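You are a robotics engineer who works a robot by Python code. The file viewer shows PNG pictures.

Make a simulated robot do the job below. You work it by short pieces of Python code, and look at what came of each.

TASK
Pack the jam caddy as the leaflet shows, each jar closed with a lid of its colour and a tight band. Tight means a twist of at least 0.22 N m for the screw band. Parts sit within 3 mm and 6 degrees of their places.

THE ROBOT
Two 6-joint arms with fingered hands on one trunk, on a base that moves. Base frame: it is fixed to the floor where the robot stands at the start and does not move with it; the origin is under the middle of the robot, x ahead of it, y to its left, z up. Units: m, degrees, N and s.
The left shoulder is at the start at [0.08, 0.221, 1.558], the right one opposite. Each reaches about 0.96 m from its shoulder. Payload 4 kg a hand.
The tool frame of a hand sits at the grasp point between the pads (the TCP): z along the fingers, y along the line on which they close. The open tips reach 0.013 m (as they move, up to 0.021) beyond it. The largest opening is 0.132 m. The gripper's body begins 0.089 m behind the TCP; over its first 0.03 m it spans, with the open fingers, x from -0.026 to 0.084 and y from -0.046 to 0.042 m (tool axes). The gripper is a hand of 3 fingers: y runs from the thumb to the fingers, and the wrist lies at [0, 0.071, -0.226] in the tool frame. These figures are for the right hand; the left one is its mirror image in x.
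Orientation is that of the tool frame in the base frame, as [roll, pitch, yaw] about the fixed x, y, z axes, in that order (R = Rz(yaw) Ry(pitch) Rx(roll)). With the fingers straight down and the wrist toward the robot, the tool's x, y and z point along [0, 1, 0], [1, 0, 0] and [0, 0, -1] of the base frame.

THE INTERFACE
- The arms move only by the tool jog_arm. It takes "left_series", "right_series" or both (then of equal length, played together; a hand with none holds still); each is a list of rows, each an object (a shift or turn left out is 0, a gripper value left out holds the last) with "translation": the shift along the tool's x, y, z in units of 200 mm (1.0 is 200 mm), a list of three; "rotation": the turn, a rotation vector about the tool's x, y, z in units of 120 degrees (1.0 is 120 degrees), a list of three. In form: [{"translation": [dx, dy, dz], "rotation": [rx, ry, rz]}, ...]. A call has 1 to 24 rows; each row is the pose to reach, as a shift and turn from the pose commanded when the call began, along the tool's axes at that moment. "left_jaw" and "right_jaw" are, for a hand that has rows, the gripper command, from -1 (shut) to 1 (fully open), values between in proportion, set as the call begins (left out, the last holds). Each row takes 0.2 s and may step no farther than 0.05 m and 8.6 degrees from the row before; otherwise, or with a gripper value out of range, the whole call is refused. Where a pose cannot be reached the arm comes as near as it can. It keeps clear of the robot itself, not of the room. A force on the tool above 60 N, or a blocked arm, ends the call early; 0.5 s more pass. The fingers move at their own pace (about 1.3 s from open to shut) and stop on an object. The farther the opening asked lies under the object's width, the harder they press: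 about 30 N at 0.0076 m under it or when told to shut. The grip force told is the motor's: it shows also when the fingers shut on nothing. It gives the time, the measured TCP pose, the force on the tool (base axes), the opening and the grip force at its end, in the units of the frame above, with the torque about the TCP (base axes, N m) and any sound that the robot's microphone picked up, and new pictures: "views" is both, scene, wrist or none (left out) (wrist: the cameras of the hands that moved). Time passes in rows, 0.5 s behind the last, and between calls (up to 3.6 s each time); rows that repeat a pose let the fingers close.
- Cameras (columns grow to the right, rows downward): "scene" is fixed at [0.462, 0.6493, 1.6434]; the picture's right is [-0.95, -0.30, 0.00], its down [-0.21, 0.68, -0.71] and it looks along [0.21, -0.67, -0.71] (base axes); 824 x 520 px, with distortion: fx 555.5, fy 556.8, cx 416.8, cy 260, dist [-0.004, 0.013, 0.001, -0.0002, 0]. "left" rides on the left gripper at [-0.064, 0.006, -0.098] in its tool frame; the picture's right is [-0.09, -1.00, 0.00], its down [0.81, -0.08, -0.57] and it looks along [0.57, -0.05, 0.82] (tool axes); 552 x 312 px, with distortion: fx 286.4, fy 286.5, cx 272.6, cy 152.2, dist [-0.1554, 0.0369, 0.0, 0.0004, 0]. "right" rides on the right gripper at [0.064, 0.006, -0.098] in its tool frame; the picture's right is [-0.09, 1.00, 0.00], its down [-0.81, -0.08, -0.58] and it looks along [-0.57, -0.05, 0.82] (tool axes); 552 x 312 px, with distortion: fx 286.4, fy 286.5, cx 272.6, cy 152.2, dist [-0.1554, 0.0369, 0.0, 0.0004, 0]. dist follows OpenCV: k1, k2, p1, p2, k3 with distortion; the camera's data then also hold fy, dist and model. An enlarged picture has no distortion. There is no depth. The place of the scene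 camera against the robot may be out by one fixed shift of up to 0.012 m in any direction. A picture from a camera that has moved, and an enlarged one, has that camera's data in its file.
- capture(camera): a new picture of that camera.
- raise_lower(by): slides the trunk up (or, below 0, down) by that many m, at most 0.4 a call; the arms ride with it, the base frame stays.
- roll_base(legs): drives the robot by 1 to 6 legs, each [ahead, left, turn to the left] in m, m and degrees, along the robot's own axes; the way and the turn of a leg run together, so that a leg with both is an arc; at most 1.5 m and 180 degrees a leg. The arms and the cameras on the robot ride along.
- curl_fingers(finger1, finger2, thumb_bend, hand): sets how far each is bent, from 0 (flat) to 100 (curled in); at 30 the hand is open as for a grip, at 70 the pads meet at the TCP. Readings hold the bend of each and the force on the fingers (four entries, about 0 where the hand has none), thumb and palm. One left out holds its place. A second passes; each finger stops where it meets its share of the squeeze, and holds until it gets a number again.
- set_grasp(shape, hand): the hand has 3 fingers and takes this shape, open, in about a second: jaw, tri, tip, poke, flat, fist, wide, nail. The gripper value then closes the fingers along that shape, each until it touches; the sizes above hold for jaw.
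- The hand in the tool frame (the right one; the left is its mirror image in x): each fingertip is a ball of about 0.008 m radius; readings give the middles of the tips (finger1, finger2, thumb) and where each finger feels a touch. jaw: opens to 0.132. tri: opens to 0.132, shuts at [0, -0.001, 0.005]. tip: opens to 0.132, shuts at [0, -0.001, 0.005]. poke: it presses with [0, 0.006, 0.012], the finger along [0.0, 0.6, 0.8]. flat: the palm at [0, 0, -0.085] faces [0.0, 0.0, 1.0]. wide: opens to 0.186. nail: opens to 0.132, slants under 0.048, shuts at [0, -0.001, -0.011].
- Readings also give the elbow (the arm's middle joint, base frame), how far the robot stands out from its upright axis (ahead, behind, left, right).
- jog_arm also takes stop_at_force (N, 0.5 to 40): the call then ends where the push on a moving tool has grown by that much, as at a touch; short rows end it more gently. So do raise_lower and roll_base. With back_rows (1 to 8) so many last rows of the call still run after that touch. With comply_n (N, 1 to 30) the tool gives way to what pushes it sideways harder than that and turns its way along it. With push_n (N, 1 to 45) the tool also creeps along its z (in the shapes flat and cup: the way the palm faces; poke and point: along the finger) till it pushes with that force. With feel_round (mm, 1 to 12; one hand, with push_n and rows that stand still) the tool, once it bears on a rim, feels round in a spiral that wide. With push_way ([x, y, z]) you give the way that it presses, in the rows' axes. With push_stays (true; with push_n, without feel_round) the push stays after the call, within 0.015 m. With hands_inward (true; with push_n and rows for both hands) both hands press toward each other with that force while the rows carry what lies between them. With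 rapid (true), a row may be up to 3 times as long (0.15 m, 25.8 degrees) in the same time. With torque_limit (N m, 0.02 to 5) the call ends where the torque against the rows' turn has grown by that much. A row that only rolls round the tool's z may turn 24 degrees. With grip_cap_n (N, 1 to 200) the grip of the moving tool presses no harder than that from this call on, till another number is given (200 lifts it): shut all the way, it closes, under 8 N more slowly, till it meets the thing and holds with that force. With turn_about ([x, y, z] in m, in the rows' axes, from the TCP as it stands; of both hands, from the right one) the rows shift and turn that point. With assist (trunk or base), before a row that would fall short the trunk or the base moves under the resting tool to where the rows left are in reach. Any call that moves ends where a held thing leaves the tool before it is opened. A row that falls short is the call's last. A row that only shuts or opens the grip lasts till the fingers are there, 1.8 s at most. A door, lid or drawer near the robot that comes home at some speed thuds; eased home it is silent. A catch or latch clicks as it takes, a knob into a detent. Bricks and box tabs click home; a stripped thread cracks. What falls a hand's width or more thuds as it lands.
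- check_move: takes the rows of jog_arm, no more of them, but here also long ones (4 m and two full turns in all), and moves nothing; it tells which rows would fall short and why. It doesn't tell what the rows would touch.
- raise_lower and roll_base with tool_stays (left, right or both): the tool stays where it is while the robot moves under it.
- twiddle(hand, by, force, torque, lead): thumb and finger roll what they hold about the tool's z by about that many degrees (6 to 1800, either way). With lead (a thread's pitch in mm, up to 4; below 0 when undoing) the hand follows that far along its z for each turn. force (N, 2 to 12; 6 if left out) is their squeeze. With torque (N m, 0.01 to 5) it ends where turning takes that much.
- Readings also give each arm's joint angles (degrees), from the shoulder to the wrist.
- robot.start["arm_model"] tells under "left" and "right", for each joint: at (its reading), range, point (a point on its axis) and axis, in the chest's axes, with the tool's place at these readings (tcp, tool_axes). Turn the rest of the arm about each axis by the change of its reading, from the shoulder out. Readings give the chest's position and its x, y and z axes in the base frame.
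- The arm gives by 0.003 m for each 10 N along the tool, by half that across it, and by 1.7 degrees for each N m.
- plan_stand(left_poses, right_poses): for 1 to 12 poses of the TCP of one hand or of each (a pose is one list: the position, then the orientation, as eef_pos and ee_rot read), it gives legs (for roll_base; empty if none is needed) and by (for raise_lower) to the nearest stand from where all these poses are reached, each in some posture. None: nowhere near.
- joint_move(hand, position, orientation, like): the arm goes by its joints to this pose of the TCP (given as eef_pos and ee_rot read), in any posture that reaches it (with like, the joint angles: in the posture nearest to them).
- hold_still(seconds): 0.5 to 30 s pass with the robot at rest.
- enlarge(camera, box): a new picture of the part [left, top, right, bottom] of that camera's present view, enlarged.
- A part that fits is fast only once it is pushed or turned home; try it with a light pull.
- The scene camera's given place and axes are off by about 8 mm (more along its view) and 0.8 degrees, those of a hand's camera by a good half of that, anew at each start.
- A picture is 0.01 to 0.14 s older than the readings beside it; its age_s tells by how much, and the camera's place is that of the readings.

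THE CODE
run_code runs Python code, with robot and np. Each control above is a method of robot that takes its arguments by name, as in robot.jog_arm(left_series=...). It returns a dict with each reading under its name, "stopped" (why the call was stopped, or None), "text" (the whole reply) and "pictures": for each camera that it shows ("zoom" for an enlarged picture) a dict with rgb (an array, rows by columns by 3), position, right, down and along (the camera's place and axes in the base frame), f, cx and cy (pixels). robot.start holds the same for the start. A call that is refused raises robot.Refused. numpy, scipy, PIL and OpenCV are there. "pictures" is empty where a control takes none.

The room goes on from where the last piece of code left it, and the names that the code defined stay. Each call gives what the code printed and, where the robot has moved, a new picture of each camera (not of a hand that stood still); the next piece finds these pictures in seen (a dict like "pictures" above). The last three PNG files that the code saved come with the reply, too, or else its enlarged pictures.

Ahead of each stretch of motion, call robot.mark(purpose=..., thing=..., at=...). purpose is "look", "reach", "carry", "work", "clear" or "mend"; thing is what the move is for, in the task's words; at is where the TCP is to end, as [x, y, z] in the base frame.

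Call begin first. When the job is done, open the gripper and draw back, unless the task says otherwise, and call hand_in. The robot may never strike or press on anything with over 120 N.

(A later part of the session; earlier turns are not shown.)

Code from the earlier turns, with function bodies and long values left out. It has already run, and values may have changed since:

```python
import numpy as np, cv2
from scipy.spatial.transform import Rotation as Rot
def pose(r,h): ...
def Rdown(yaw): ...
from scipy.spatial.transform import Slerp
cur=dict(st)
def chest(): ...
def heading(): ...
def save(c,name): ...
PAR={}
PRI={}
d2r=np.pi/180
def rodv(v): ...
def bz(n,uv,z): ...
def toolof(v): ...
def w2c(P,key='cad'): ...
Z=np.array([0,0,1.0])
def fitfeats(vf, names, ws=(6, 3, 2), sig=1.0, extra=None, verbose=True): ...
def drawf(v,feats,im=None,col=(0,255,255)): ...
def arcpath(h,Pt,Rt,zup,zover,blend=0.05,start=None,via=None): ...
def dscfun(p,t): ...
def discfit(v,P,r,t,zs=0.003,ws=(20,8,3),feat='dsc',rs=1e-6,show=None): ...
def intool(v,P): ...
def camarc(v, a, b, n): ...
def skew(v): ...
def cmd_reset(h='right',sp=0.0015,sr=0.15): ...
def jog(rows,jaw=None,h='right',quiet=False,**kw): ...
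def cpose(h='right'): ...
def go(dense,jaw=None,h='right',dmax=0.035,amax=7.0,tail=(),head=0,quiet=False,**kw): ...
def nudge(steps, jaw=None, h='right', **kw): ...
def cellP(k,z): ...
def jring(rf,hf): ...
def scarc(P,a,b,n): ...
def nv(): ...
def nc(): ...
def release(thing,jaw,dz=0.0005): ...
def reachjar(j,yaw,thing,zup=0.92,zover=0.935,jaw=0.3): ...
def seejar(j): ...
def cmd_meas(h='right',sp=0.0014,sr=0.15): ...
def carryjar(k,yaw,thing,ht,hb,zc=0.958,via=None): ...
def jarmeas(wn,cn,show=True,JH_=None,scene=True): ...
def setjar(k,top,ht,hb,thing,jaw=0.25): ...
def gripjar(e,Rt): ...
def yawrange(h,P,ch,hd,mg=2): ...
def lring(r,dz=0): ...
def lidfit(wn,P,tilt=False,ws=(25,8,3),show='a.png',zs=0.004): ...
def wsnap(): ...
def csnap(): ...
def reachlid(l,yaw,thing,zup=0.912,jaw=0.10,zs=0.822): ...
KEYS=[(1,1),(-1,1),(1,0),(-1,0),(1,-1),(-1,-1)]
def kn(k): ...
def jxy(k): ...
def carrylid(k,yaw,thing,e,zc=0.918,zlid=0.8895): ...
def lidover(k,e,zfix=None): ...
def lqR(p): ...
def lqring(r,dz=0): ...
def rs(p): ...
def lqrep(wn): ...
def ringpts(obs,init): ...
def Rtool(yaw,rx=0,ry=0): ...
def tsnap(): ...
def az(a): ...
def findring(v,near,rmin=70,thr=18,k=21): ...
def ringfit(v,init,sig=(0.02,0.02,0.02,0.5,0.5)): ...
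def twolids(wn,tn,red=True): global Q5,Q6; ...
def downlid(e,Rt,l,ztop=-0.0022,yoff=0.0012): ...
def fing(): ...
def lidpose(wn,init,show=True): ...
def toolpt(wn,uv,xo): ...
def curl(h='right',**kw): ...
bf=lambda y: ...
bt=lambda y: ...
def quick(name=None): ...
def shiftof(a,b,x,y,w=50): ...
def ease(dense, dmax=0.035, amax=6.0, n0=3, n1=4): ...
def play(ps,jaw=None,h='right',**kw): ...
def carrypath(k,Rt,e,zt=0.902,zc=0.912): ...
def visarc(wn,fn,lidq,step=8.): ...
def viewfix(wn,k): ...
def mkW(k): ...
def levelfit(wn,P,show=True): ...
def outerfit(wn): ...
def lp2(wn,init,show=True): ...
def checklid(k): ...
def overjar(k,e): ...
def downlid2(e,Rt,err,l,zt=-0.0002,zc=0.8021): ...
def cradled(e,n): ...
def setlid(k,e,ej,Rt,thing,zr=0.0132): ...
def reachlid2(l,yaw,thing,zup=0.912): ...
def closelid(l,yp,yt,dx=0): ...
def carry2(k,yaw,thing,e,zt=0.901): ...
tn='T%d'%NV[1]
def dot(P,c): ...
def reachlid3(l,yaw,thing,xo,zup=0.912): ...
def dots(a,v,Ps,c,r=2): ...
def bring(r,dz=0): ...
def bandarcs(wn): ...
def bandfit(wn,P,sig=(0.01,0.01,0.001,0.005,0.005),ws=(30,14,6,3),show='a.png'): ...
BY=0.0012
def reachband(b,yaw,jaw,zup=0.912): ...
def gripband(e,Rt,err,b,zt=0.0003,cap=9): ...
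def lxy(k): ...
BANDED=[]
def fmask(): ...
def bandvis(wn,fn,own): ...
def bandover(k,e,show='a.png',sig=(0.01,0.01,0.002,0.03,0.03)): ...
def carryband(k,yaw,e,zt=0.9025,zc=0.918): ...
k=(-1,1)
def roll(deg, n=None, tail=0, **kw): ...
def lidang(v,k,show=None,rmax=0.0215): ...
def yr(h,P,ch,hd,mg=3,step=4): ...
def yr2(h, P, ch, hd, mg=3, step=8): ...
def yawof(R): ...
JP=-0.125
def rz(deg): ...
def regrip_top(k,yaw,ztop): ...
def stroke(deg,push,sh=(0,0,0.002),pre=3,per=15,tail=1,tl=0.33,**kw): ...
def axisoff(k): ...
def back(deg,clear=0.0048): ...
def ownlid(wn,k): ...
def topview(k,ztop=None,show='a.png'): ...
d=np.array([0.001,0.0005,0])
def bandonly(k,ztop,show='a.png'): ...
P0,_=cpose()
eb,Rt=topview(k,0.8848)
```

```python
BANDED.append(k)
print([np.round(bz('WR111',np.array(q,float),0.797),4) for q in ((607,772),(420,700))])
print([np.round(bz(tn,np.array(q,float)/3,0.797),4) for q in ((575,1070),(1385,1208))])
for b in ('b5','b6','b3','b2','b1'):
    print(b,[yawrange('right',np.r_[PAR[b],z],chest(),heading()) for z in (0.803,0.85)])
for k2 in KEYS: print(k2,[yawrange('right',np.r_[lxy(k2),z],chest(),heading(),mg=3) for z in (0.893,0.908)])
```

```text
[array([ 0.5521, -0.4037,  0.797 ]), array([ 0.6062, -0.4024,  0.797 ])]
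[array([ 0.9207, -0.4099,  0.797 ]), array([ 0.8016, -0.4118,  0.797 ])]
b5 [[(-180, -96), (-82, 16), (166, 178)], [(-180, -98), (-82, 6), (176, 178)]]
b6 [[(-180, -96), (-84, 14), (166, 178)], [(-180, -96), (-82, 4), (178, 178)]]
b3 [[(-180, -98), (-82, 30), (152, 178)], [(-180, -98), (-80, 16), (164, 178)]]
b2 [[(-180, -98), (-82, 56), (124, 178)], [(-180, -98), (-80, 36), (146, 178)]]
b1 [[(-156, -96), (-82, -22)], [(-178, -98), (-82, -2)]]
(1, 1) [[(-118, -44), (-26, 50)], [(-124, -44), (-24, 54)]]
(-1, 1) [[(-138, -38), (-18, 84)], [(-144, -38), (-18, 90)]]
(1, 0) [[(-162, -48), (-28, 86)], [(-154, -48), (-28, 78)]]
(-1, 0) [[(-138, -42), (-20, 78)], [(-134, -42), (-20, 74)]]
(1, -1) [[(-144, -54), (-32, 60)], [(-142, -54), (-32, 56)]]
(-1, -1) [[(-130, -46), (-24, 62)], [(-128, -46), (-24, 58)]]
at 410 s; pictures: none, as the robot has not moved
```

```python
cmd_meas(sp=0.0008,sr=0.08)
e,Rt,err=reachband('b5',-30,0.27)
if np.linalg.norm(e[:2]-[0,BY])<0.004:
    e=gripband(e,Rt,err,'b5')
    if e is not None and np.linalg.norm(e-[0,0.001,-0.0005])<0.002:
        k=(-1,0);e,el,Rt,err=carryband(k,49,e)
```

```text
margin 24.93008748373218
t 413.5 stop None
  right [0.5943, -0.4726, 0.8221] [179.7, 0.0, -30.1] F [0.7, 0.0, 1.3] T [0.01, -0.01, 0.0] w 0.0831 g 0.2 q [73.5, -16.8, 0.0, 116.0, 37.5, -85.7, 109.8]
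fit n 130 med 0.25 {'bq': [0.04, 0.03, 0.1, 2.09, 2.31]}
band [ 0.5942 -0.4745  0.8029] in tool [ 0.8  0.8 18.7] tilt to tool [0.4 0.1]
cmd-actual [1.1 1.1 1.4]
shift [ 0.  -0.4  0. ] 19.4
t 415.1 stop None
  right [0.595, -0.4706, 0.8022] [179.6, -0.2, -30.1] F [-0.1, -0.6, 0.5] T [0.02, 0.02, 0.03] w 0.0831 g 0.1 q [73.2, -16.9, 0.0, 112.8, 37.6, -83.0, 108.1]
t 416.3 stop None
  right [0.5951, -0.4705, 0.8022] [179.6, -0.2, -30.1] F [0.1, 0.6, 0.1] T [-0.01, 0.01, 0.0] w 0.0663 g 9.4 q [73.2, -16.9, 0.0, 112.8, 37.6, -83.0, 108.1]
tips [ 42.   42.1 -41.8] [4.7 5.  3.4] sum 83.8 forces [4.1, 4.0, 0.0, 0.1, 8.0, 0.0] touch [[0.0092, 0.0361, 0.0045], [-0.0105, 0.036, 0.005], [0.0001, -0.0354, 0.0024]]
fit n 130 med 0.25 {'bq': [0.03, 0.03, 0.08, 1.76, 1.9]}
band [ 0.5956 -0.4721  0.8043] in tool [ 0.6  1.1 -1.5] tilt to tool [ 1.8 -0.1]
margin 14.898282085720297
t 420.2 stop None
  right [0.5774, 0.0042, 0.8999] [179.9, -0.2, 49.0] F [0.4, -0.1, 0.0] T [0.0, 0.0, -0.02] w 0.0657 g 8.4 q [9.3, 27.2, 0.0, 76.2, 40.3, -98.0, 100.9]
tips [ 42.   40.5 -41.8] [4.7 4.4 3.4] sum 83.0 forces [4.5, 4.3, 0.1, 0.0, 8.7, 0.0] touch [[0.0085, 0.0367, 0.0045], [-0.0098, 0.0358, 0.0051], [-0.0012, -0.0366, 0.0022]]
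fit n 124 med 0.44 {'bq': [0.04, 0.03, 0.09, 2.16, 2.03]}
band [0.5788 0.004  0.9015] in tool [ 0.9  1.1 -1.5] tilt to tool [ 1.7 -0.1]
fit n 134 med 0.41 {}
fit n 45 med 0.51 {'wJ-10': [0.09, 0.08, 0.14]}
lid in tool [-1.4  0.1 17.4] moved [-0.3 -0.  -0.1] lid-band [-2.3 -1.  18.9] band z 0.9016 cmd-actual in tool [-1.2 -0.1 -1.4]
at 420 s; pictures: scene, right, a.png
```

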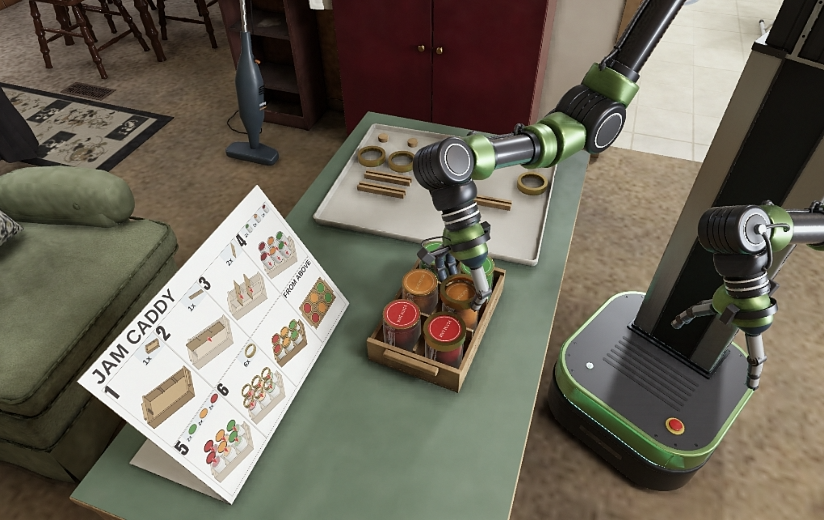

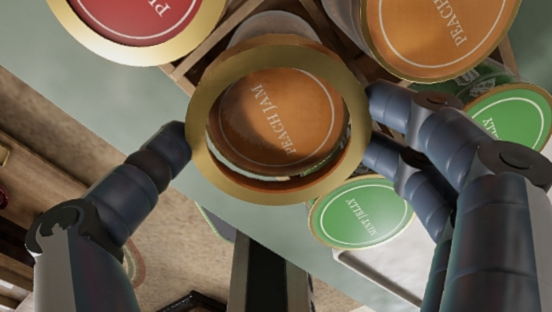

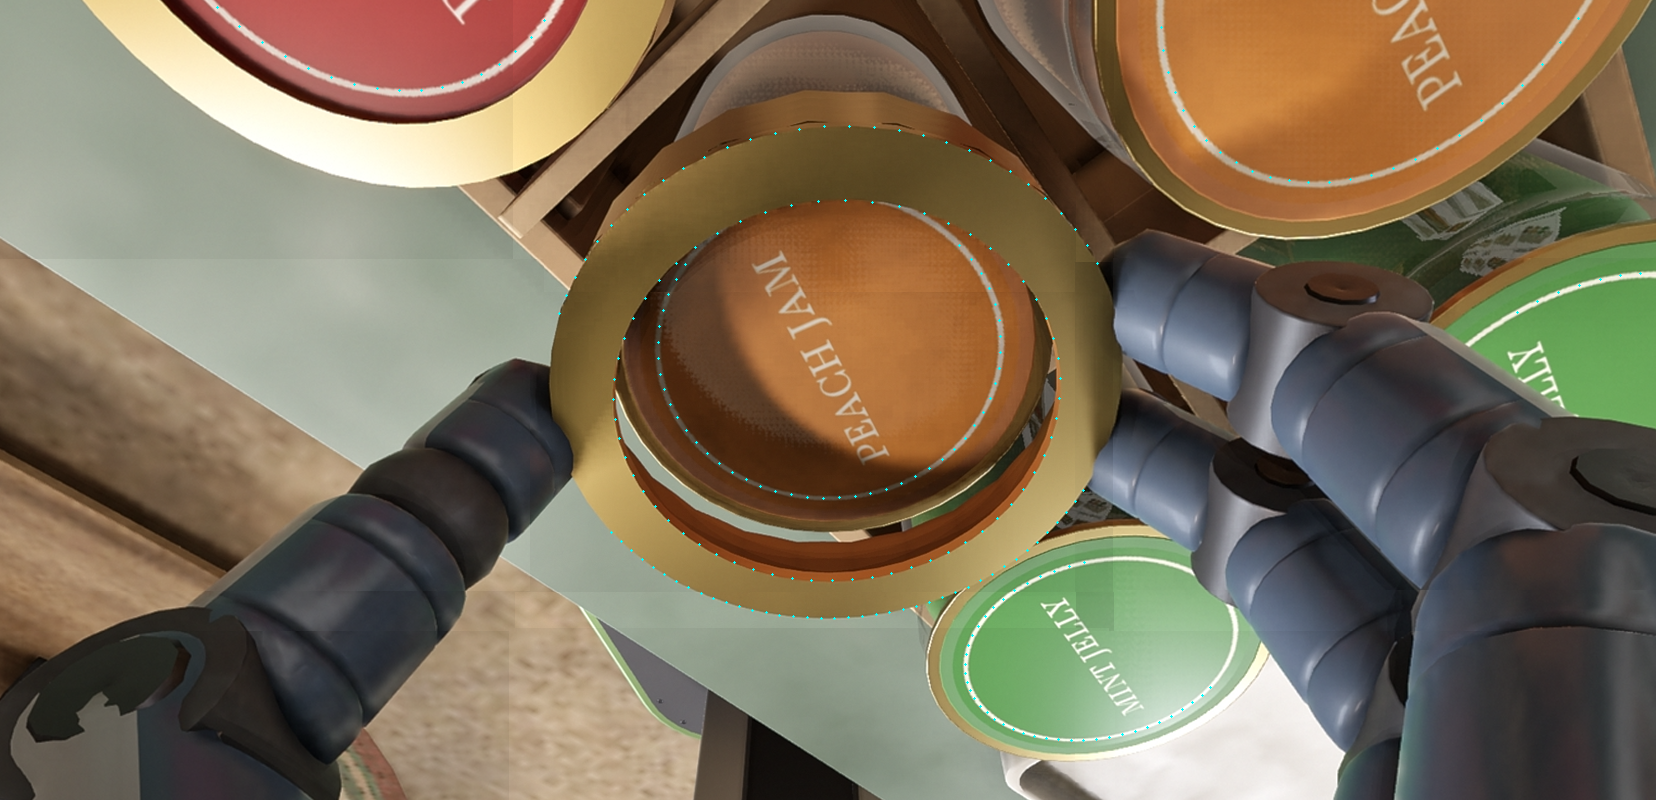

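```python
def levelrot():
    n=rodv(np.r_[PAR['bq'][3:],0])[:,2];return rodv(np.cross(n,Z))
def seatband(k,e,el,Rt,err):
    D=levelrot();print('level by',np.round(np.degrees(Rot.from_matrix(D).as_rotvec()),1))
    d=Rt@np.r_[(el-e)[:2],0]-0.7*err;d[2]=0;d*=0.75;print(np.round(d*1000,1))
    h=(el-e)[2]+err[2]*0.7;gap=h-0.0162
    steps=[0.15*gap,0.7*gap,gap+0.003,h-0.0095,h-0.007,h-0.0055,h-0.004]
    r=nudge([(d-Z*s,D) for s in steps],stop_at_force=3);fing()
    return bandover(k,e)
e,el,Rt,err=seatband(k,e,el,Rt,err)
```

```text
level by [-1.2 -1.   0. ]
[-1.3 -0.3  0. ]
t 422.1 stop stopped in row 7 (right hand): the force on the tool changed by as much as was asked; the commanded pose now lies on the row's line, as far along as the tool got
  right [0.5755, 0.001, 0.8899] [178.4, 0.2, 49.0] F [0.0, -0.1, 0.6] T [-0.01, -0.03, 0.06] w 0.0656 g 9.4 q [8.6, 27.1, 0.0, 74.9, 38.6, -97.1, 100.6]
    ["stopped in row 7 (right hand): the force on the tool changed by as much as was asked; the commanded pose now lies on the row's line, as far along as the tool got"]
tips [ 42.   40.5 -41.8] [4.7 4.4 3.4] sum 83.0 forces [4.9, 4.9, 0.1, 0.0, 9.1, 0.0] touch [[0.009, 0.0365, 0.005], [-0.0103, 0.0365, 0.0053], [0.0002, -0.0356, 0.0029]]
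fit n 125 med 0.38 {'bq': [0.03, 0.03, 0.09, 1.98, 1.96]}
band [0.5768 0.001  0.8918] in tool [ 0.8  1.  -1.7] tilt to tool [ 1.6 -0.5]
fit n 127 med 0.44 {}
fit n 42 med 0.32 {'wJ-10': [0.06, 0.08, 0.11]}
lid in tool [0.8 0.2 6.8] moved [-0.1  0.1  0.1] lid-band [-0.  -0.8  8.6] band z 0.8913 cmd-actual in tool [ 0.  -0.1  0.1]
at 422 s; pictures: scene, right, a.png
```

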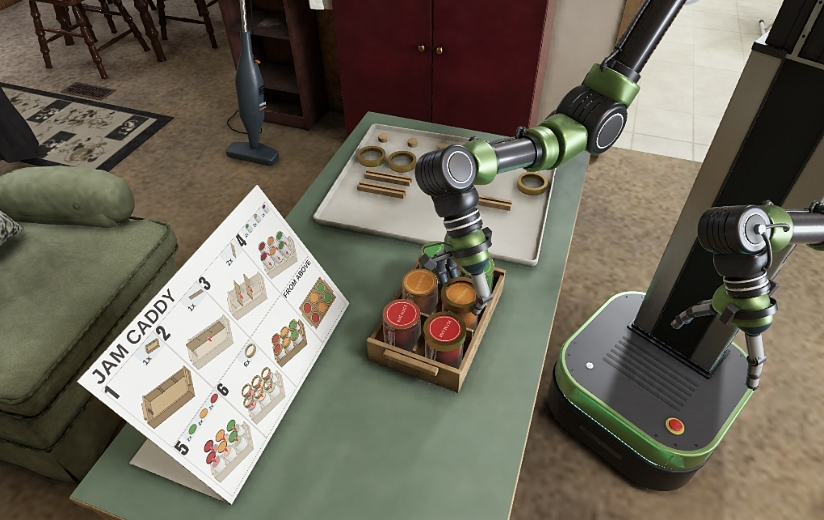

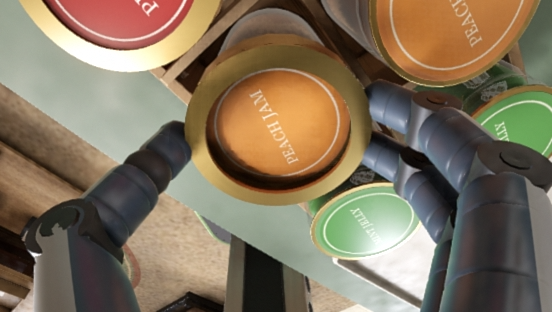

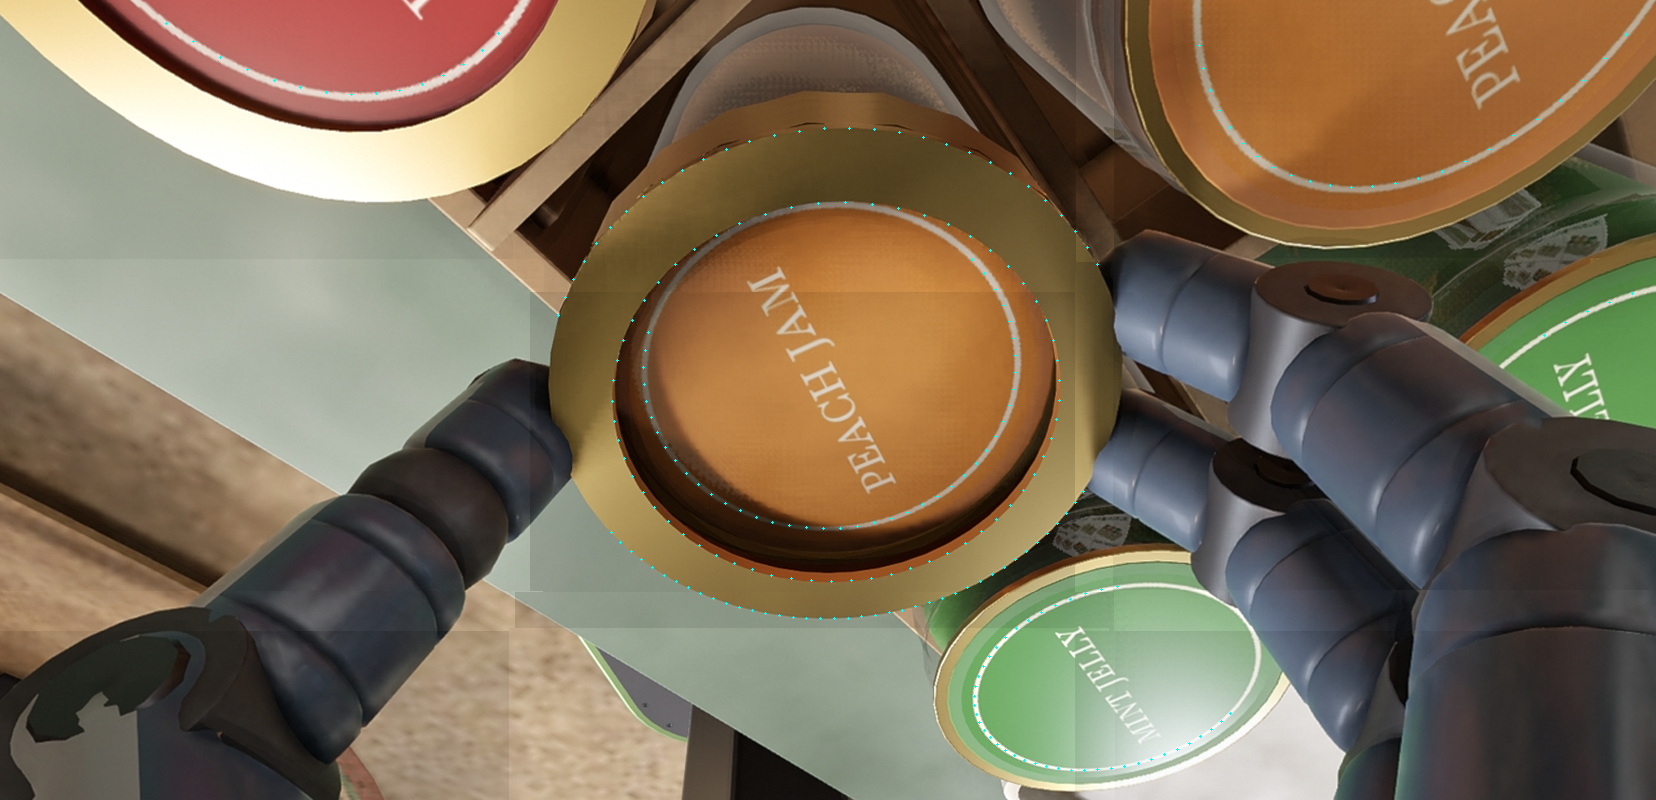

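```python
SHO=np.array([0.29,-0.476])
def compl(k):
    v=lxy(k)-SHO;r=np.linalg.norm(v);return np.r_[v/r*0.335*r,0.3+0.63*r*r]*0.001
def startturn(k,deg):
    P0,_=cpose();robot.mark(purpose='work',thing='screw band',at=[float(x) for x in P0])
    c=compl(k)*[1,1,0]*-4
    n=int(np.ceil(deg/7));r=nudge([(c*min(1,(i+1)/2),rz(-deg*(i+1)/n)) for i in range(n)],push_n=4.5,torque_limit=0.25);return r
def regrip_top(k,yaw,ztop):
    P0,R0=cpose();Fz=max(cur['right_force'][2],0);c=compl(k)*Fz
    zt=ztop+0.0175
    up=zt-P0[2];y0=yawof(R0)
    robot.mark(purpose='work',thing='screw band',at=[float(x) for x in np.r_[lxy(k),ztop+0.011]])
    nudge([c,c+Z*up*0.3,c+Z*up*0.75,(c+Z*up,rz(4))],jaw=0.11)
    cmd_reset()
    P0,R0=cpose();Rt=Rdown(yaw);Pt=np.r_[lxy(k)-(Rt@np.array([0,0.0003,0]))[:2],zt]
    sl=Slerp([0,1],Rot.from_matrix(np.array([R0,Rt])));n=int(np.ceil(abs(yaw-yawof(R0))/8.0))
    ps=[(P0+(Pt-P0)*(i+1)/n,sl((i+1)/n).as_matrix()) for i in range(n)]
    return play(ps,jaw=JP)
r=startturn(k,21);fing()
if not r['stopped']:
    regrip_top(k,73,0.891);fing()
    eb,Rt=topview(k,0.891)
```

```text
t 423.2 stop None
  right [0.5771, 0.0029, 0.8883] [178.3, 0.4, 28.1] F [0.8, 0.7, 2.9] T [-0.01, 0.0, 0.04] w 0.0656 g 9.4 q [8.1, 23.5, 0.0, 80.5, 34.4, -86.2, 118.5]
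tips [ 42.   40.5 -41.8] [4.7 4.4 3.4] sum 83.0 forces [4.8, 4.3, 0.0, 0.0, 9.7, 0.0] touch [[0.0089, 0.0356, 0.0053], [-0.0094, 0.0344, 0.0051], [0.0009, -0.0356, 0.003]]
t 424.5 stop None
  right [0.5772, 0.003, 0.9089] [178.2, 0.3, 31.8] F [0.0, 0.0, -0.3] T [-0.03, 0.0, 0.01] w 0.0723 g 0.0 q [8.3, 24.6, 0.0, 82.1, 35.4, -90.6, 117.0]
t 426.1 stop None
  right [0.5754, 0.0007, 0.9082] [-179.7, 0.1, 73.1] F [-0.6, 0.2, 0.4] T [0.01, 0.0, -0.02] w 0.0583 g 0.1 q [8.9, 32.0, 0.0, 69.8, 40.6, -112.1, 81.8]
tips [ 37.   37.3 -37.7] [4.9 4.7 3.6] sum 74.8 forces [0.0, 0.1, 0.0, 0.1, 0.0, 0.0] touch 
fit n 124 med 0.32 {'bq': [0.04, 0.04, 0.14, 3.29, 2.48]}
band [0.5773 0.0025 0.8913] in tool [ 1.9  1.4 17.5] tilt to tool [0.  0.1]
lid (u,v) [-41.    0.1 883. ] moved [0.2 0.2 0.2] band over lid [ 0.3 -0.   8.4] tilt [-0.1  0.3] text 69.2
at 426 s; pictures: scene, right, a.png
```

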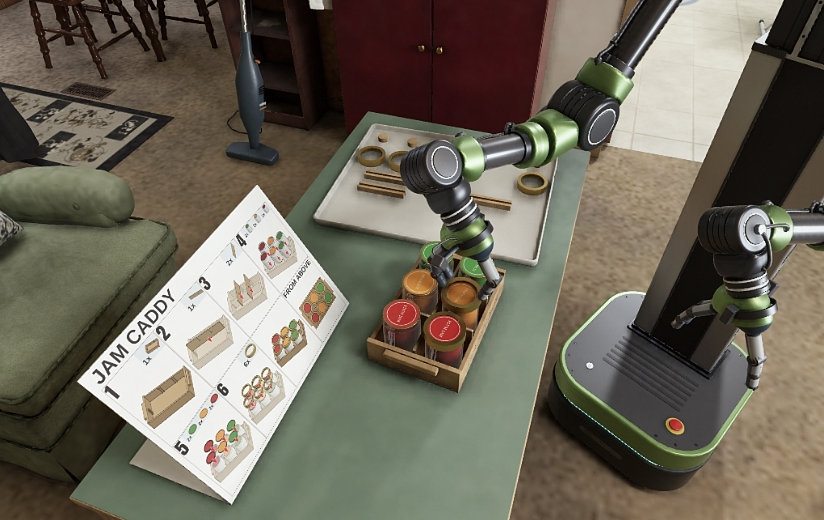

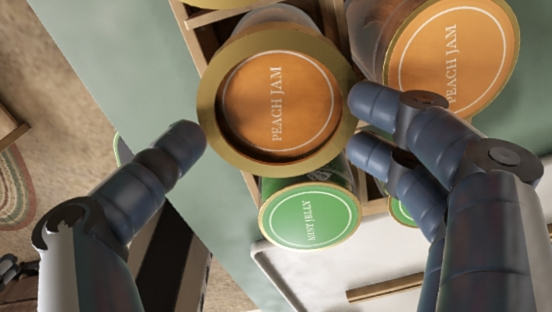

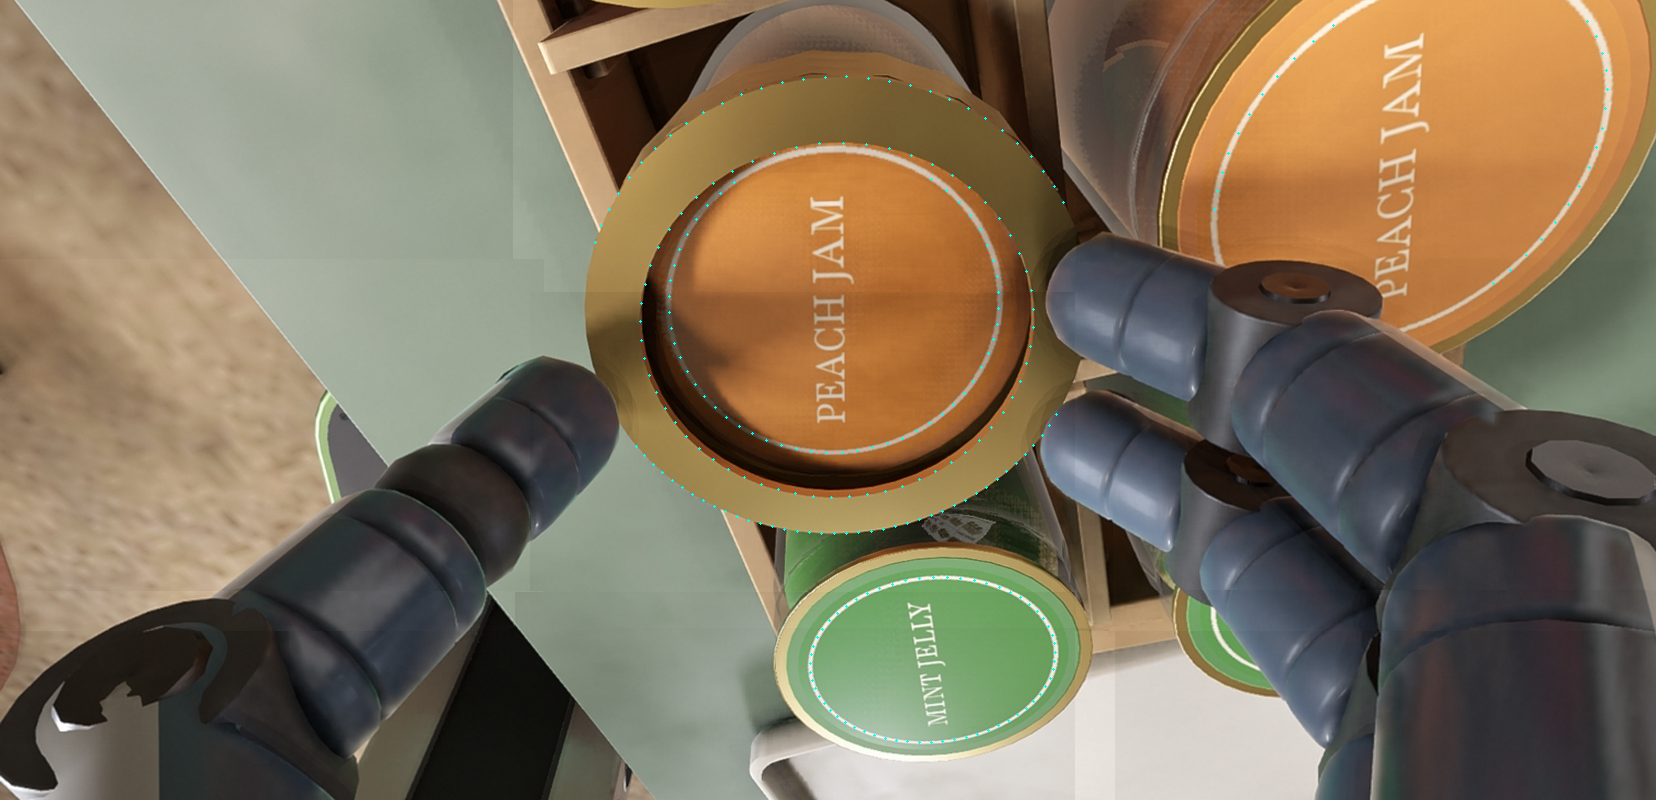

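```python
def stroke2(k,deg,push,eb=None,per=15,tl=0.12,pre=3,F0=0,tail=0):
    R=pose(cur,'right')[1];c=-R.T@(compl(k)*[1,1,0])*(push-F0)
    sh=np.zeros(3) if eb is None else np.array([eb[0]*0.6,(eb[1]-0.0003)*0.6,max(eb[2]-0.0105,0)])
    n=int(np.ceil(deg/per));rows=[]
    for i in range(pre+n+tail):
        w=min(1,max(0,(i+(0 if eb is not None else 1))/3.0))
        rows.append(dict(translation=[float(x) for x in (sh+c*w)/0.2],rotation=[0,0,float(deg*np.clip(i+1-pre,0,n)/n/120)]))
    r=jog(rows,push_n=push,torque_limit=tl);fing();return r
def back2(k,deg,clear=0.0068):
    Fz=max(cur['right_force'][2],0);R=pose(cur,'right')[1];c=R.T@compl(k)*Fz;u=np.array([0,0,-1.])
    nu=max(1,int(np.ceil(Fz/8)))
    ts=[c*(i+1)/nu for i in range(nu)]+[c+u*clear*0.7]
    rows=[dict(translation=[float(x) for x in q/0.2],rotation=[0,0,0]) for q in ts]
    n=int(np.ceil((deg-6)/22))
    rows+=[dict(translation=[float(x) for x in (c+u*clear)/0.2],rotation=[0,0,float(-a/120)]) for a in np.r_[6,6+(deg-6)*(np.arange(n)+1)/n]]
    return jog(rows)
def hgt(k): return (PAR['bq'][2]-PAR['w'+kn(k)][2])*1000
turned=21
for i in range(2):
    r=stroke2(k,91,7,eb,pre=2);turned+=91
    if r['stopped']: break
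    back2(k,91);eb,Rt=topview(k);print('== turned',turned,'h',round(hgt(k),1))
    if np.linalg.norm(lxy(k)-cellP(k,0)[:2])>0.002 or np.linalg.norm(eb[:2])>0.003: break
```

```text
t 428.6 stop None
  right [0.5764, 0.0011, 0.9008] [179.8, -0.1, -17.6] F [1.0, 1.4, 7.3] T [-0.21, 0.04, 0.04] w 0.0574 g 0.1 q [3.9, 17.6, 0.0, 91.0, 9.9, -69.9, 165.0]
tips [ 37.1  37.3 -37.7] [5.3 4.7 3.6] sum 74.9 forces [5.8, 0.3, 0.1, 0.1, 1.2, 0.0] touch [[0.012, 0.0364, 0.0129], None, [-0.0003, -0.0352, 0.0117]]
t 430.6 stop None
  right [0.5768, 0.0021, 0.9103] [-179.9, -0.1, 73.3] F [-0.3, 0.4, 0.2] T [0.03, -0.03, 0.04] w 0.0574 g 0.1 q [9.0, 32.1, 0.0, 69.7, 40.6, -112.3, 81.6]
fit n 125 med 0.32 {'bq': [0.04, 0.05, 0.14, 3.21, 2.48]}
band [0.5774 0.0024 0.8901] in tool [ 0.9  0.4 20. ] tilt to tool [0.  0.3]
lid (u,v) [-40.5   0.1 883.2] moved [0.6 0.  0.3] band over lid [-0.1 -0.1  6.9] tilt [-0.2  0.2] text 69.0
== turned 112 h 6.9
t 433.1 stop None
  right [0.5767, 0.0014, 0.8999] [-179.9, 0.1, -17.7] F [0.8, -0.1, 6.8] T [-0.19, -0.01, 0.08] w 0.0576 g 0.0 q [4.0, 17.5, 0.0, 91.0, 10.2, -69.5, 165.0]
tips [ 36.5  37.3 -37.6] [5.  4.7 4.2] sum 74.5 forces [5.5, 0.2, 0.0, 0.0, 0.8, 0.1] touch [[0.0105, 0.0355, 0.012], None, [-0.0001, -0.0366, 0.0121]]
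t 435.1 stop None
  right [0.5765, 0.002, 0.9077] [-179.9, -0.3, 73.1] F [-0.3, -0.4, -0.2] T [0.01, 0.0, 0.01] w 0.0579 g 0.0 q [9.0, 31.9, 0.0, 69.9, 40.7, -111.9, 81.6]
fit n 125 med 0.32 {'bq': [0.04, 0.05, 0.14, 3.21, 2.58]}
band [0.5772 0.0018 0.8884] in tool [ 0.9  1.1 19.9] tilt to tool [0.  0.5]
lid (u,v) [-40.5  -0.  883.3] moved [-0.1 -0.1  0. ] band over lid [-0.2 -0.5  5.1] tilt [-0.2  0.2] text 68.9
== turned 203 h 5.1
at 435 s; pictures: scene, a.png
```

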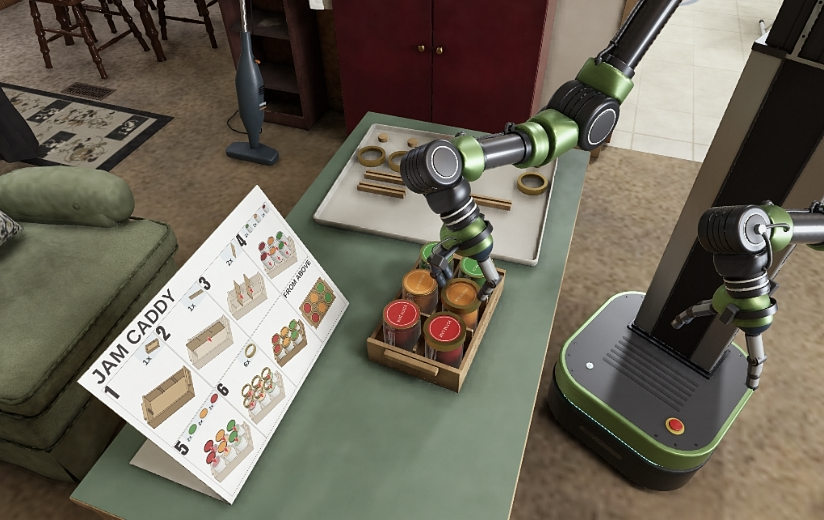

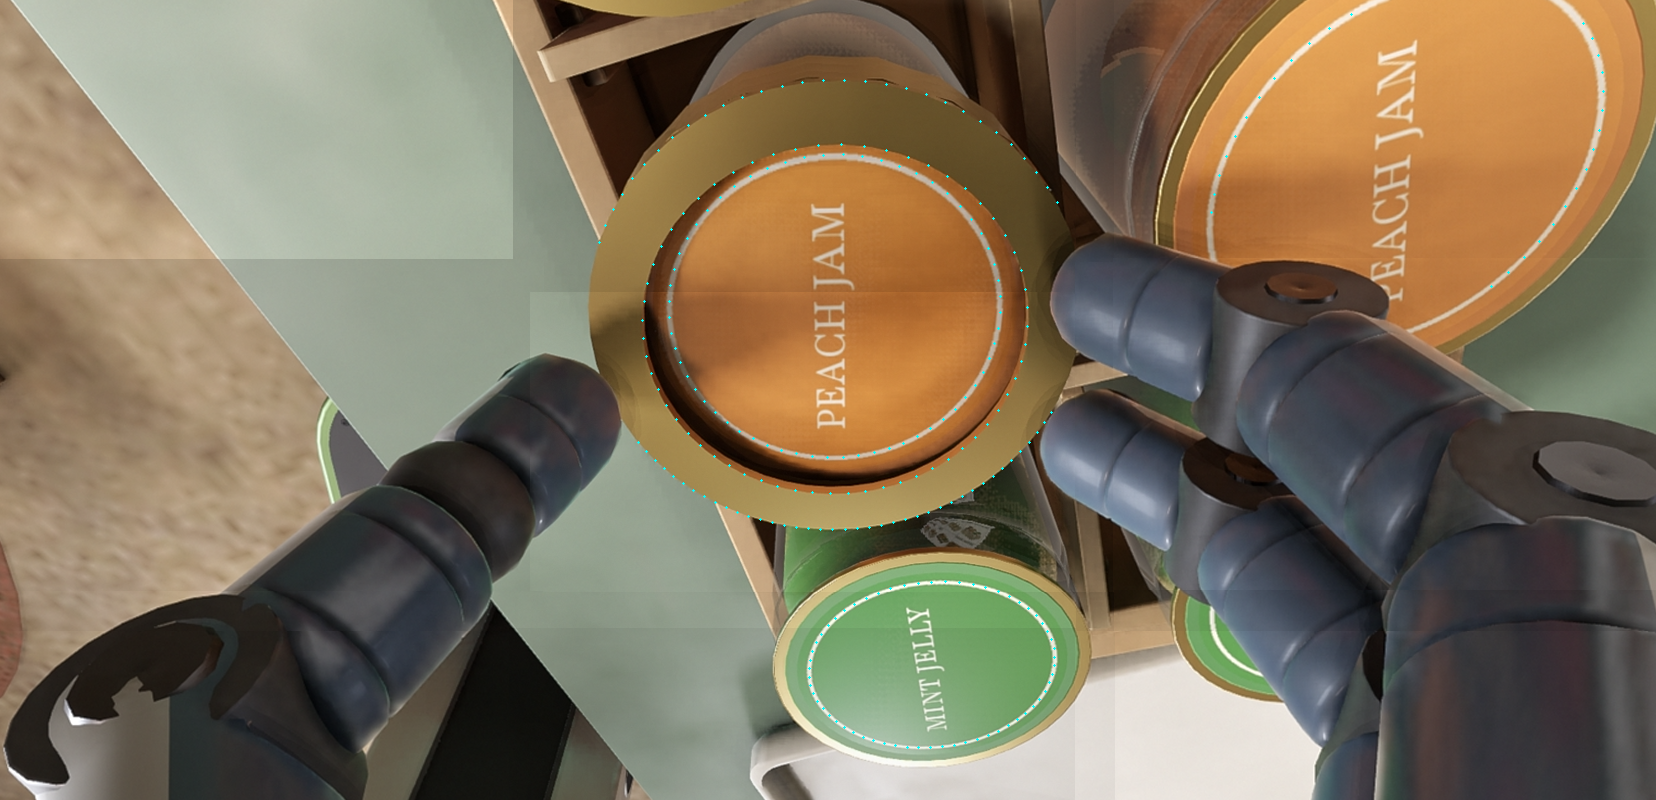

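```python
for i in range(2):
    r=stroke2(k,91,7,eb,pre=2);turned+=91
    if r['stopped']: break
    back2(k,91,clear=0.0058);eb,Rt=topview(k);print('== turned',turned,'h',round(hgt(k),1))
    if np.linalg.norm(lxy(k)-cellP(k,0)[:2])>0.002 or np.linalg.norm(eb[:2])>0.003: break
```

```text
t 437.6 stop None
  right [0.578, 0.0023, 0.8979] [-180.0, 0.0, -17.6] F [1.4, 0.1, 4.9] T [-0.15, 0.01, 0.02] w 0.0576 g 0.0 q [4.0, 17.6, 0.0, 90.6, 10.1, -69.4, 165.0]
tips [ 36.5  37.3 -38.6] [5.3 4.7 4.5] sum 75.5 forces [3.3, 1.6, 0.1, 0.1, 0.8, 0.0] touch [[0.0105, 0.0353, 0.0121], [-0.0107, 0.0349, 0.012], [0.0, -0.0356, 0.0125]]
t 439.6 stop None
  right [0.5758, 0.0019, 0.904] [-179.9, 0.1, 73.0] F [-0.5, 0.6, -0.3] T [0.01, 0.02, 0.0] w 0.058 g 0.2 q [9.0, 32.0, 0.0, 69.0, 40.4, -111.6, 81.3]
fit n 129 med 0.35 {'bq': [0.04, 0.04, 0.13, 2.94, 2.39]}
band [0.5773 0.0018 0.8872] in tool [ 1.2  0.7 17.4] tilt to tool [0.  0.2]
lid (u,v) [-40.5  -0.  883.3] moved [ 0.  -0.   0.1] band over lid [-0.2 -0.5  3.9] tilt [-0.1  0.2] text 68.7
== turned 294 h 3.9
t 442.1 stop None
  right [0.5746, 0.0021, 0.8968] [-179.8, -0.1, -17.9] F [-0.7, -0.2, 6.1] T [0.03, 0.02, 0.0] w 0.0582 g 0.1 q [3.9, 17.2, 0.0, 90.7, 10.0, -68.8, 165.0]
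tips [ 38.2  37.3 -38.6] [6.2 4.7 4.5] sum 76.4 forces [1.6, 1.1, 0.0, 0.0, 3.1, 0.0] touch [[0.011, 0.0347, 0.0108], [-0.0104, 0.0348, 0.011], [0.0001, -0.0368, 0.0127]]
t 444.1 stop None
  right [0.5763, 0.0018, 0.9036] [-179.6, 0.0, 73.1] F [-0.4, 1.0, 0.0] T [-0.01, -0.04, 0.01] w 0.058 g 0.0 q [9.1, 32.0, 0.0, 68.9, 40.7, -111.4, 81.0]
fit n 129 med 0.27 {'bq': [0.03, 0.04, 0.12, 2.78, 2.38]}
band [0.5773 0.0018 0.8859] in tool [ 1.   0.7 17.4] tilt to tool [-0.2  0.3]
lid (u,v) [-40.4  -0.  883.4] moved [0.1 0.  0.1] band over lid [-0.2 -0.6  2.5] tilt [-0.1  0.2] text 68.6
== turned 385 h 2.5
at 444 s; pictures: scene, right, a.png
```

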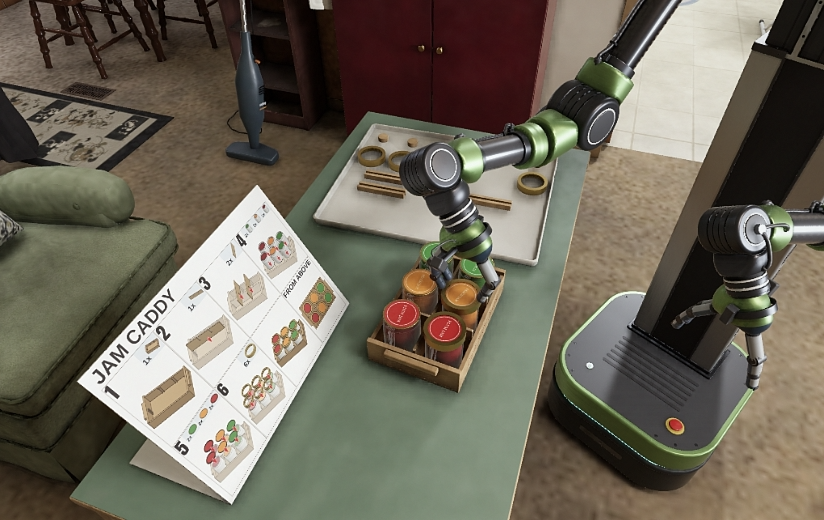

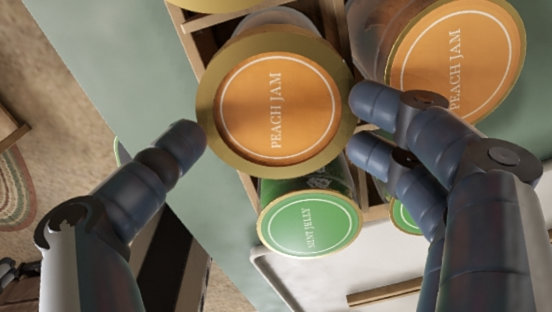

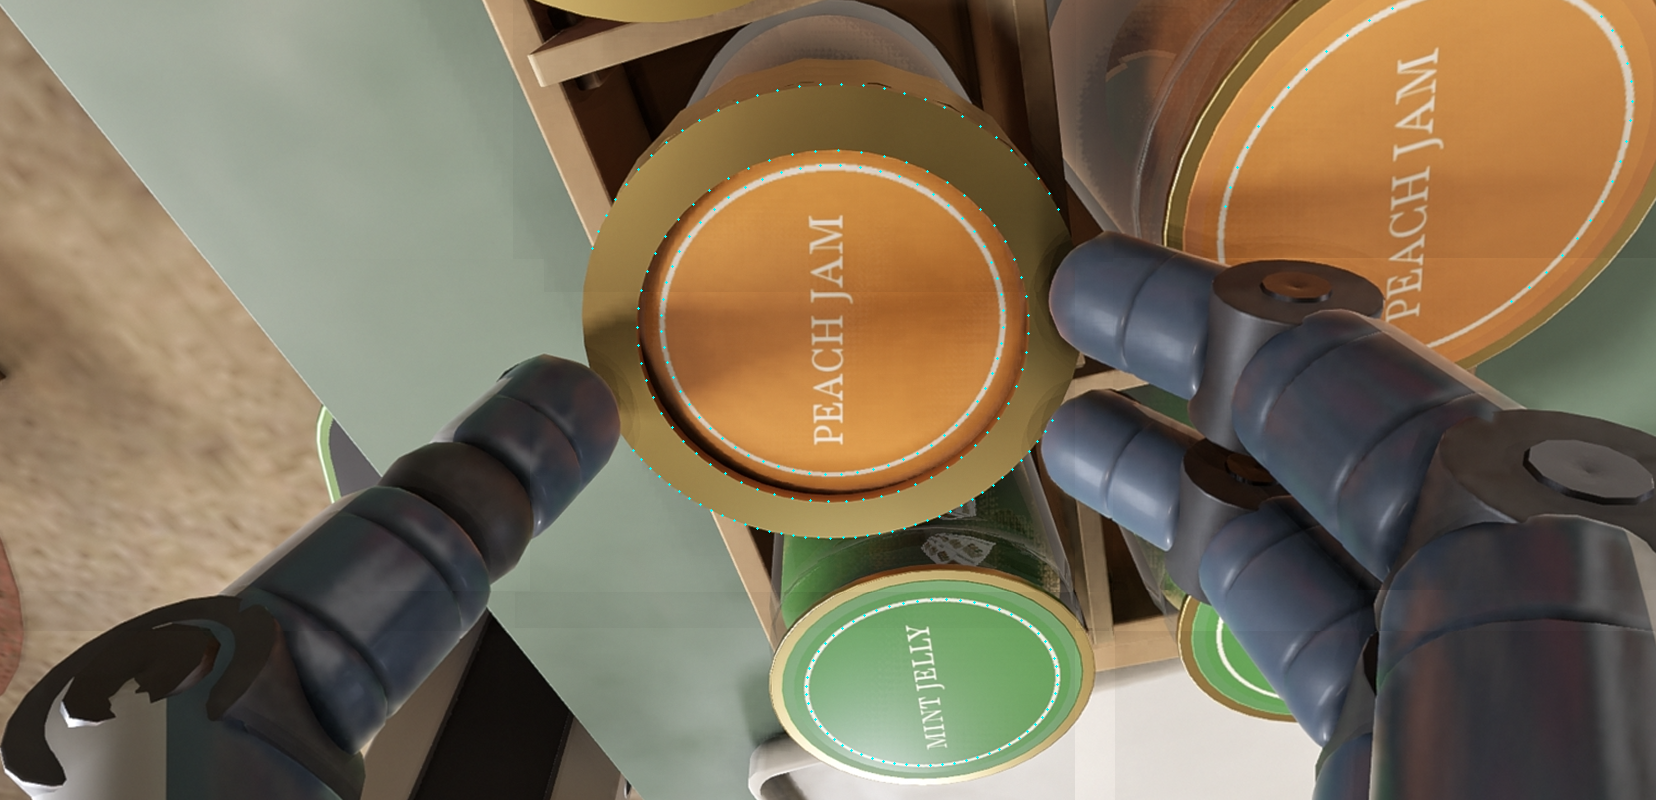

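```python
def finalstroke(k,deg,fast,eb,push=22,tl=0.29,slow=4.5):
    R=pose(cur,'right')[1];c=-R.T@(compl(k)*[1,1,0])*push
    sh=np.array([eb[0]*0.6,(eb[1]-0.0003)*0.6,max(eb[2]-0.0095,0)])
    nf=int(np.ceil(fast/13));ns=int(np.ceil((deg-fast)/slow));pre=3
    while pre+nf+ns>24: ns-=1
    an=np.r_[[0]*pre,fast*(np.arange(nf)+1)/max(nf,1),fast+(deg-fast)*(np.arange(ns)+1)/ns]
    rows=[dict(translation=[float(x) for x in (sh+c*min(1,i/3.5))/0.2],rotation=[0,0,float(a/120)]) for i,a in enumerate(an)]
    y0=cur['right_ee_rot'][2];r=jog(rows,push_n=push,torque_limit=tl);fing();print('turned',round(y0-cur['right_ee_rot'][2],1));return r
r=finalstroke(k,91,42,eb)
eb,Rt=topview(k,0.885)
```

```text
t 448.6 stop None
  right [0.5776, -0.0003, 0.8966] [179.8, -0.8, -17.6] F [4.9, -0.6, 23.4] T [-0.68, -0.01, 0.2] w 0.057 g 0.1 q [3.9, 17.5, 0.0, 90.1, 9.5, -68.9, 164.5]
tips [ 37.5  37.3 -37.1] [4.9 4.7 3.9] sum 74.5 forces [18.0, 2.6, 0.0, 0.0, 2.6, 0.0] touch [[0.011, 0.0358, 0.0127], [-0.011, 0.0354, 0.0116], [-0.0006, -0.0361, 0.0116]]
turned 90.7
fit n 128 med 0.23 {'bq': [0.04, 0.03, 0.1, 2.11, 2.38]}
band [ 0.5779 -0.0012  0.8849] in tool [ 0.3  0.3 11.1] tilt to tool [0.6 0.5]
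lid (u,v) [-39.6  -2.8 882.9] moved [ 0.5 -2.9 -0.5] band over lid [-0.2 -0.6  2. ] tilt [ 0.3 -0.3] text 60.7
at 449 s; pictures: scene, right, a.png
```

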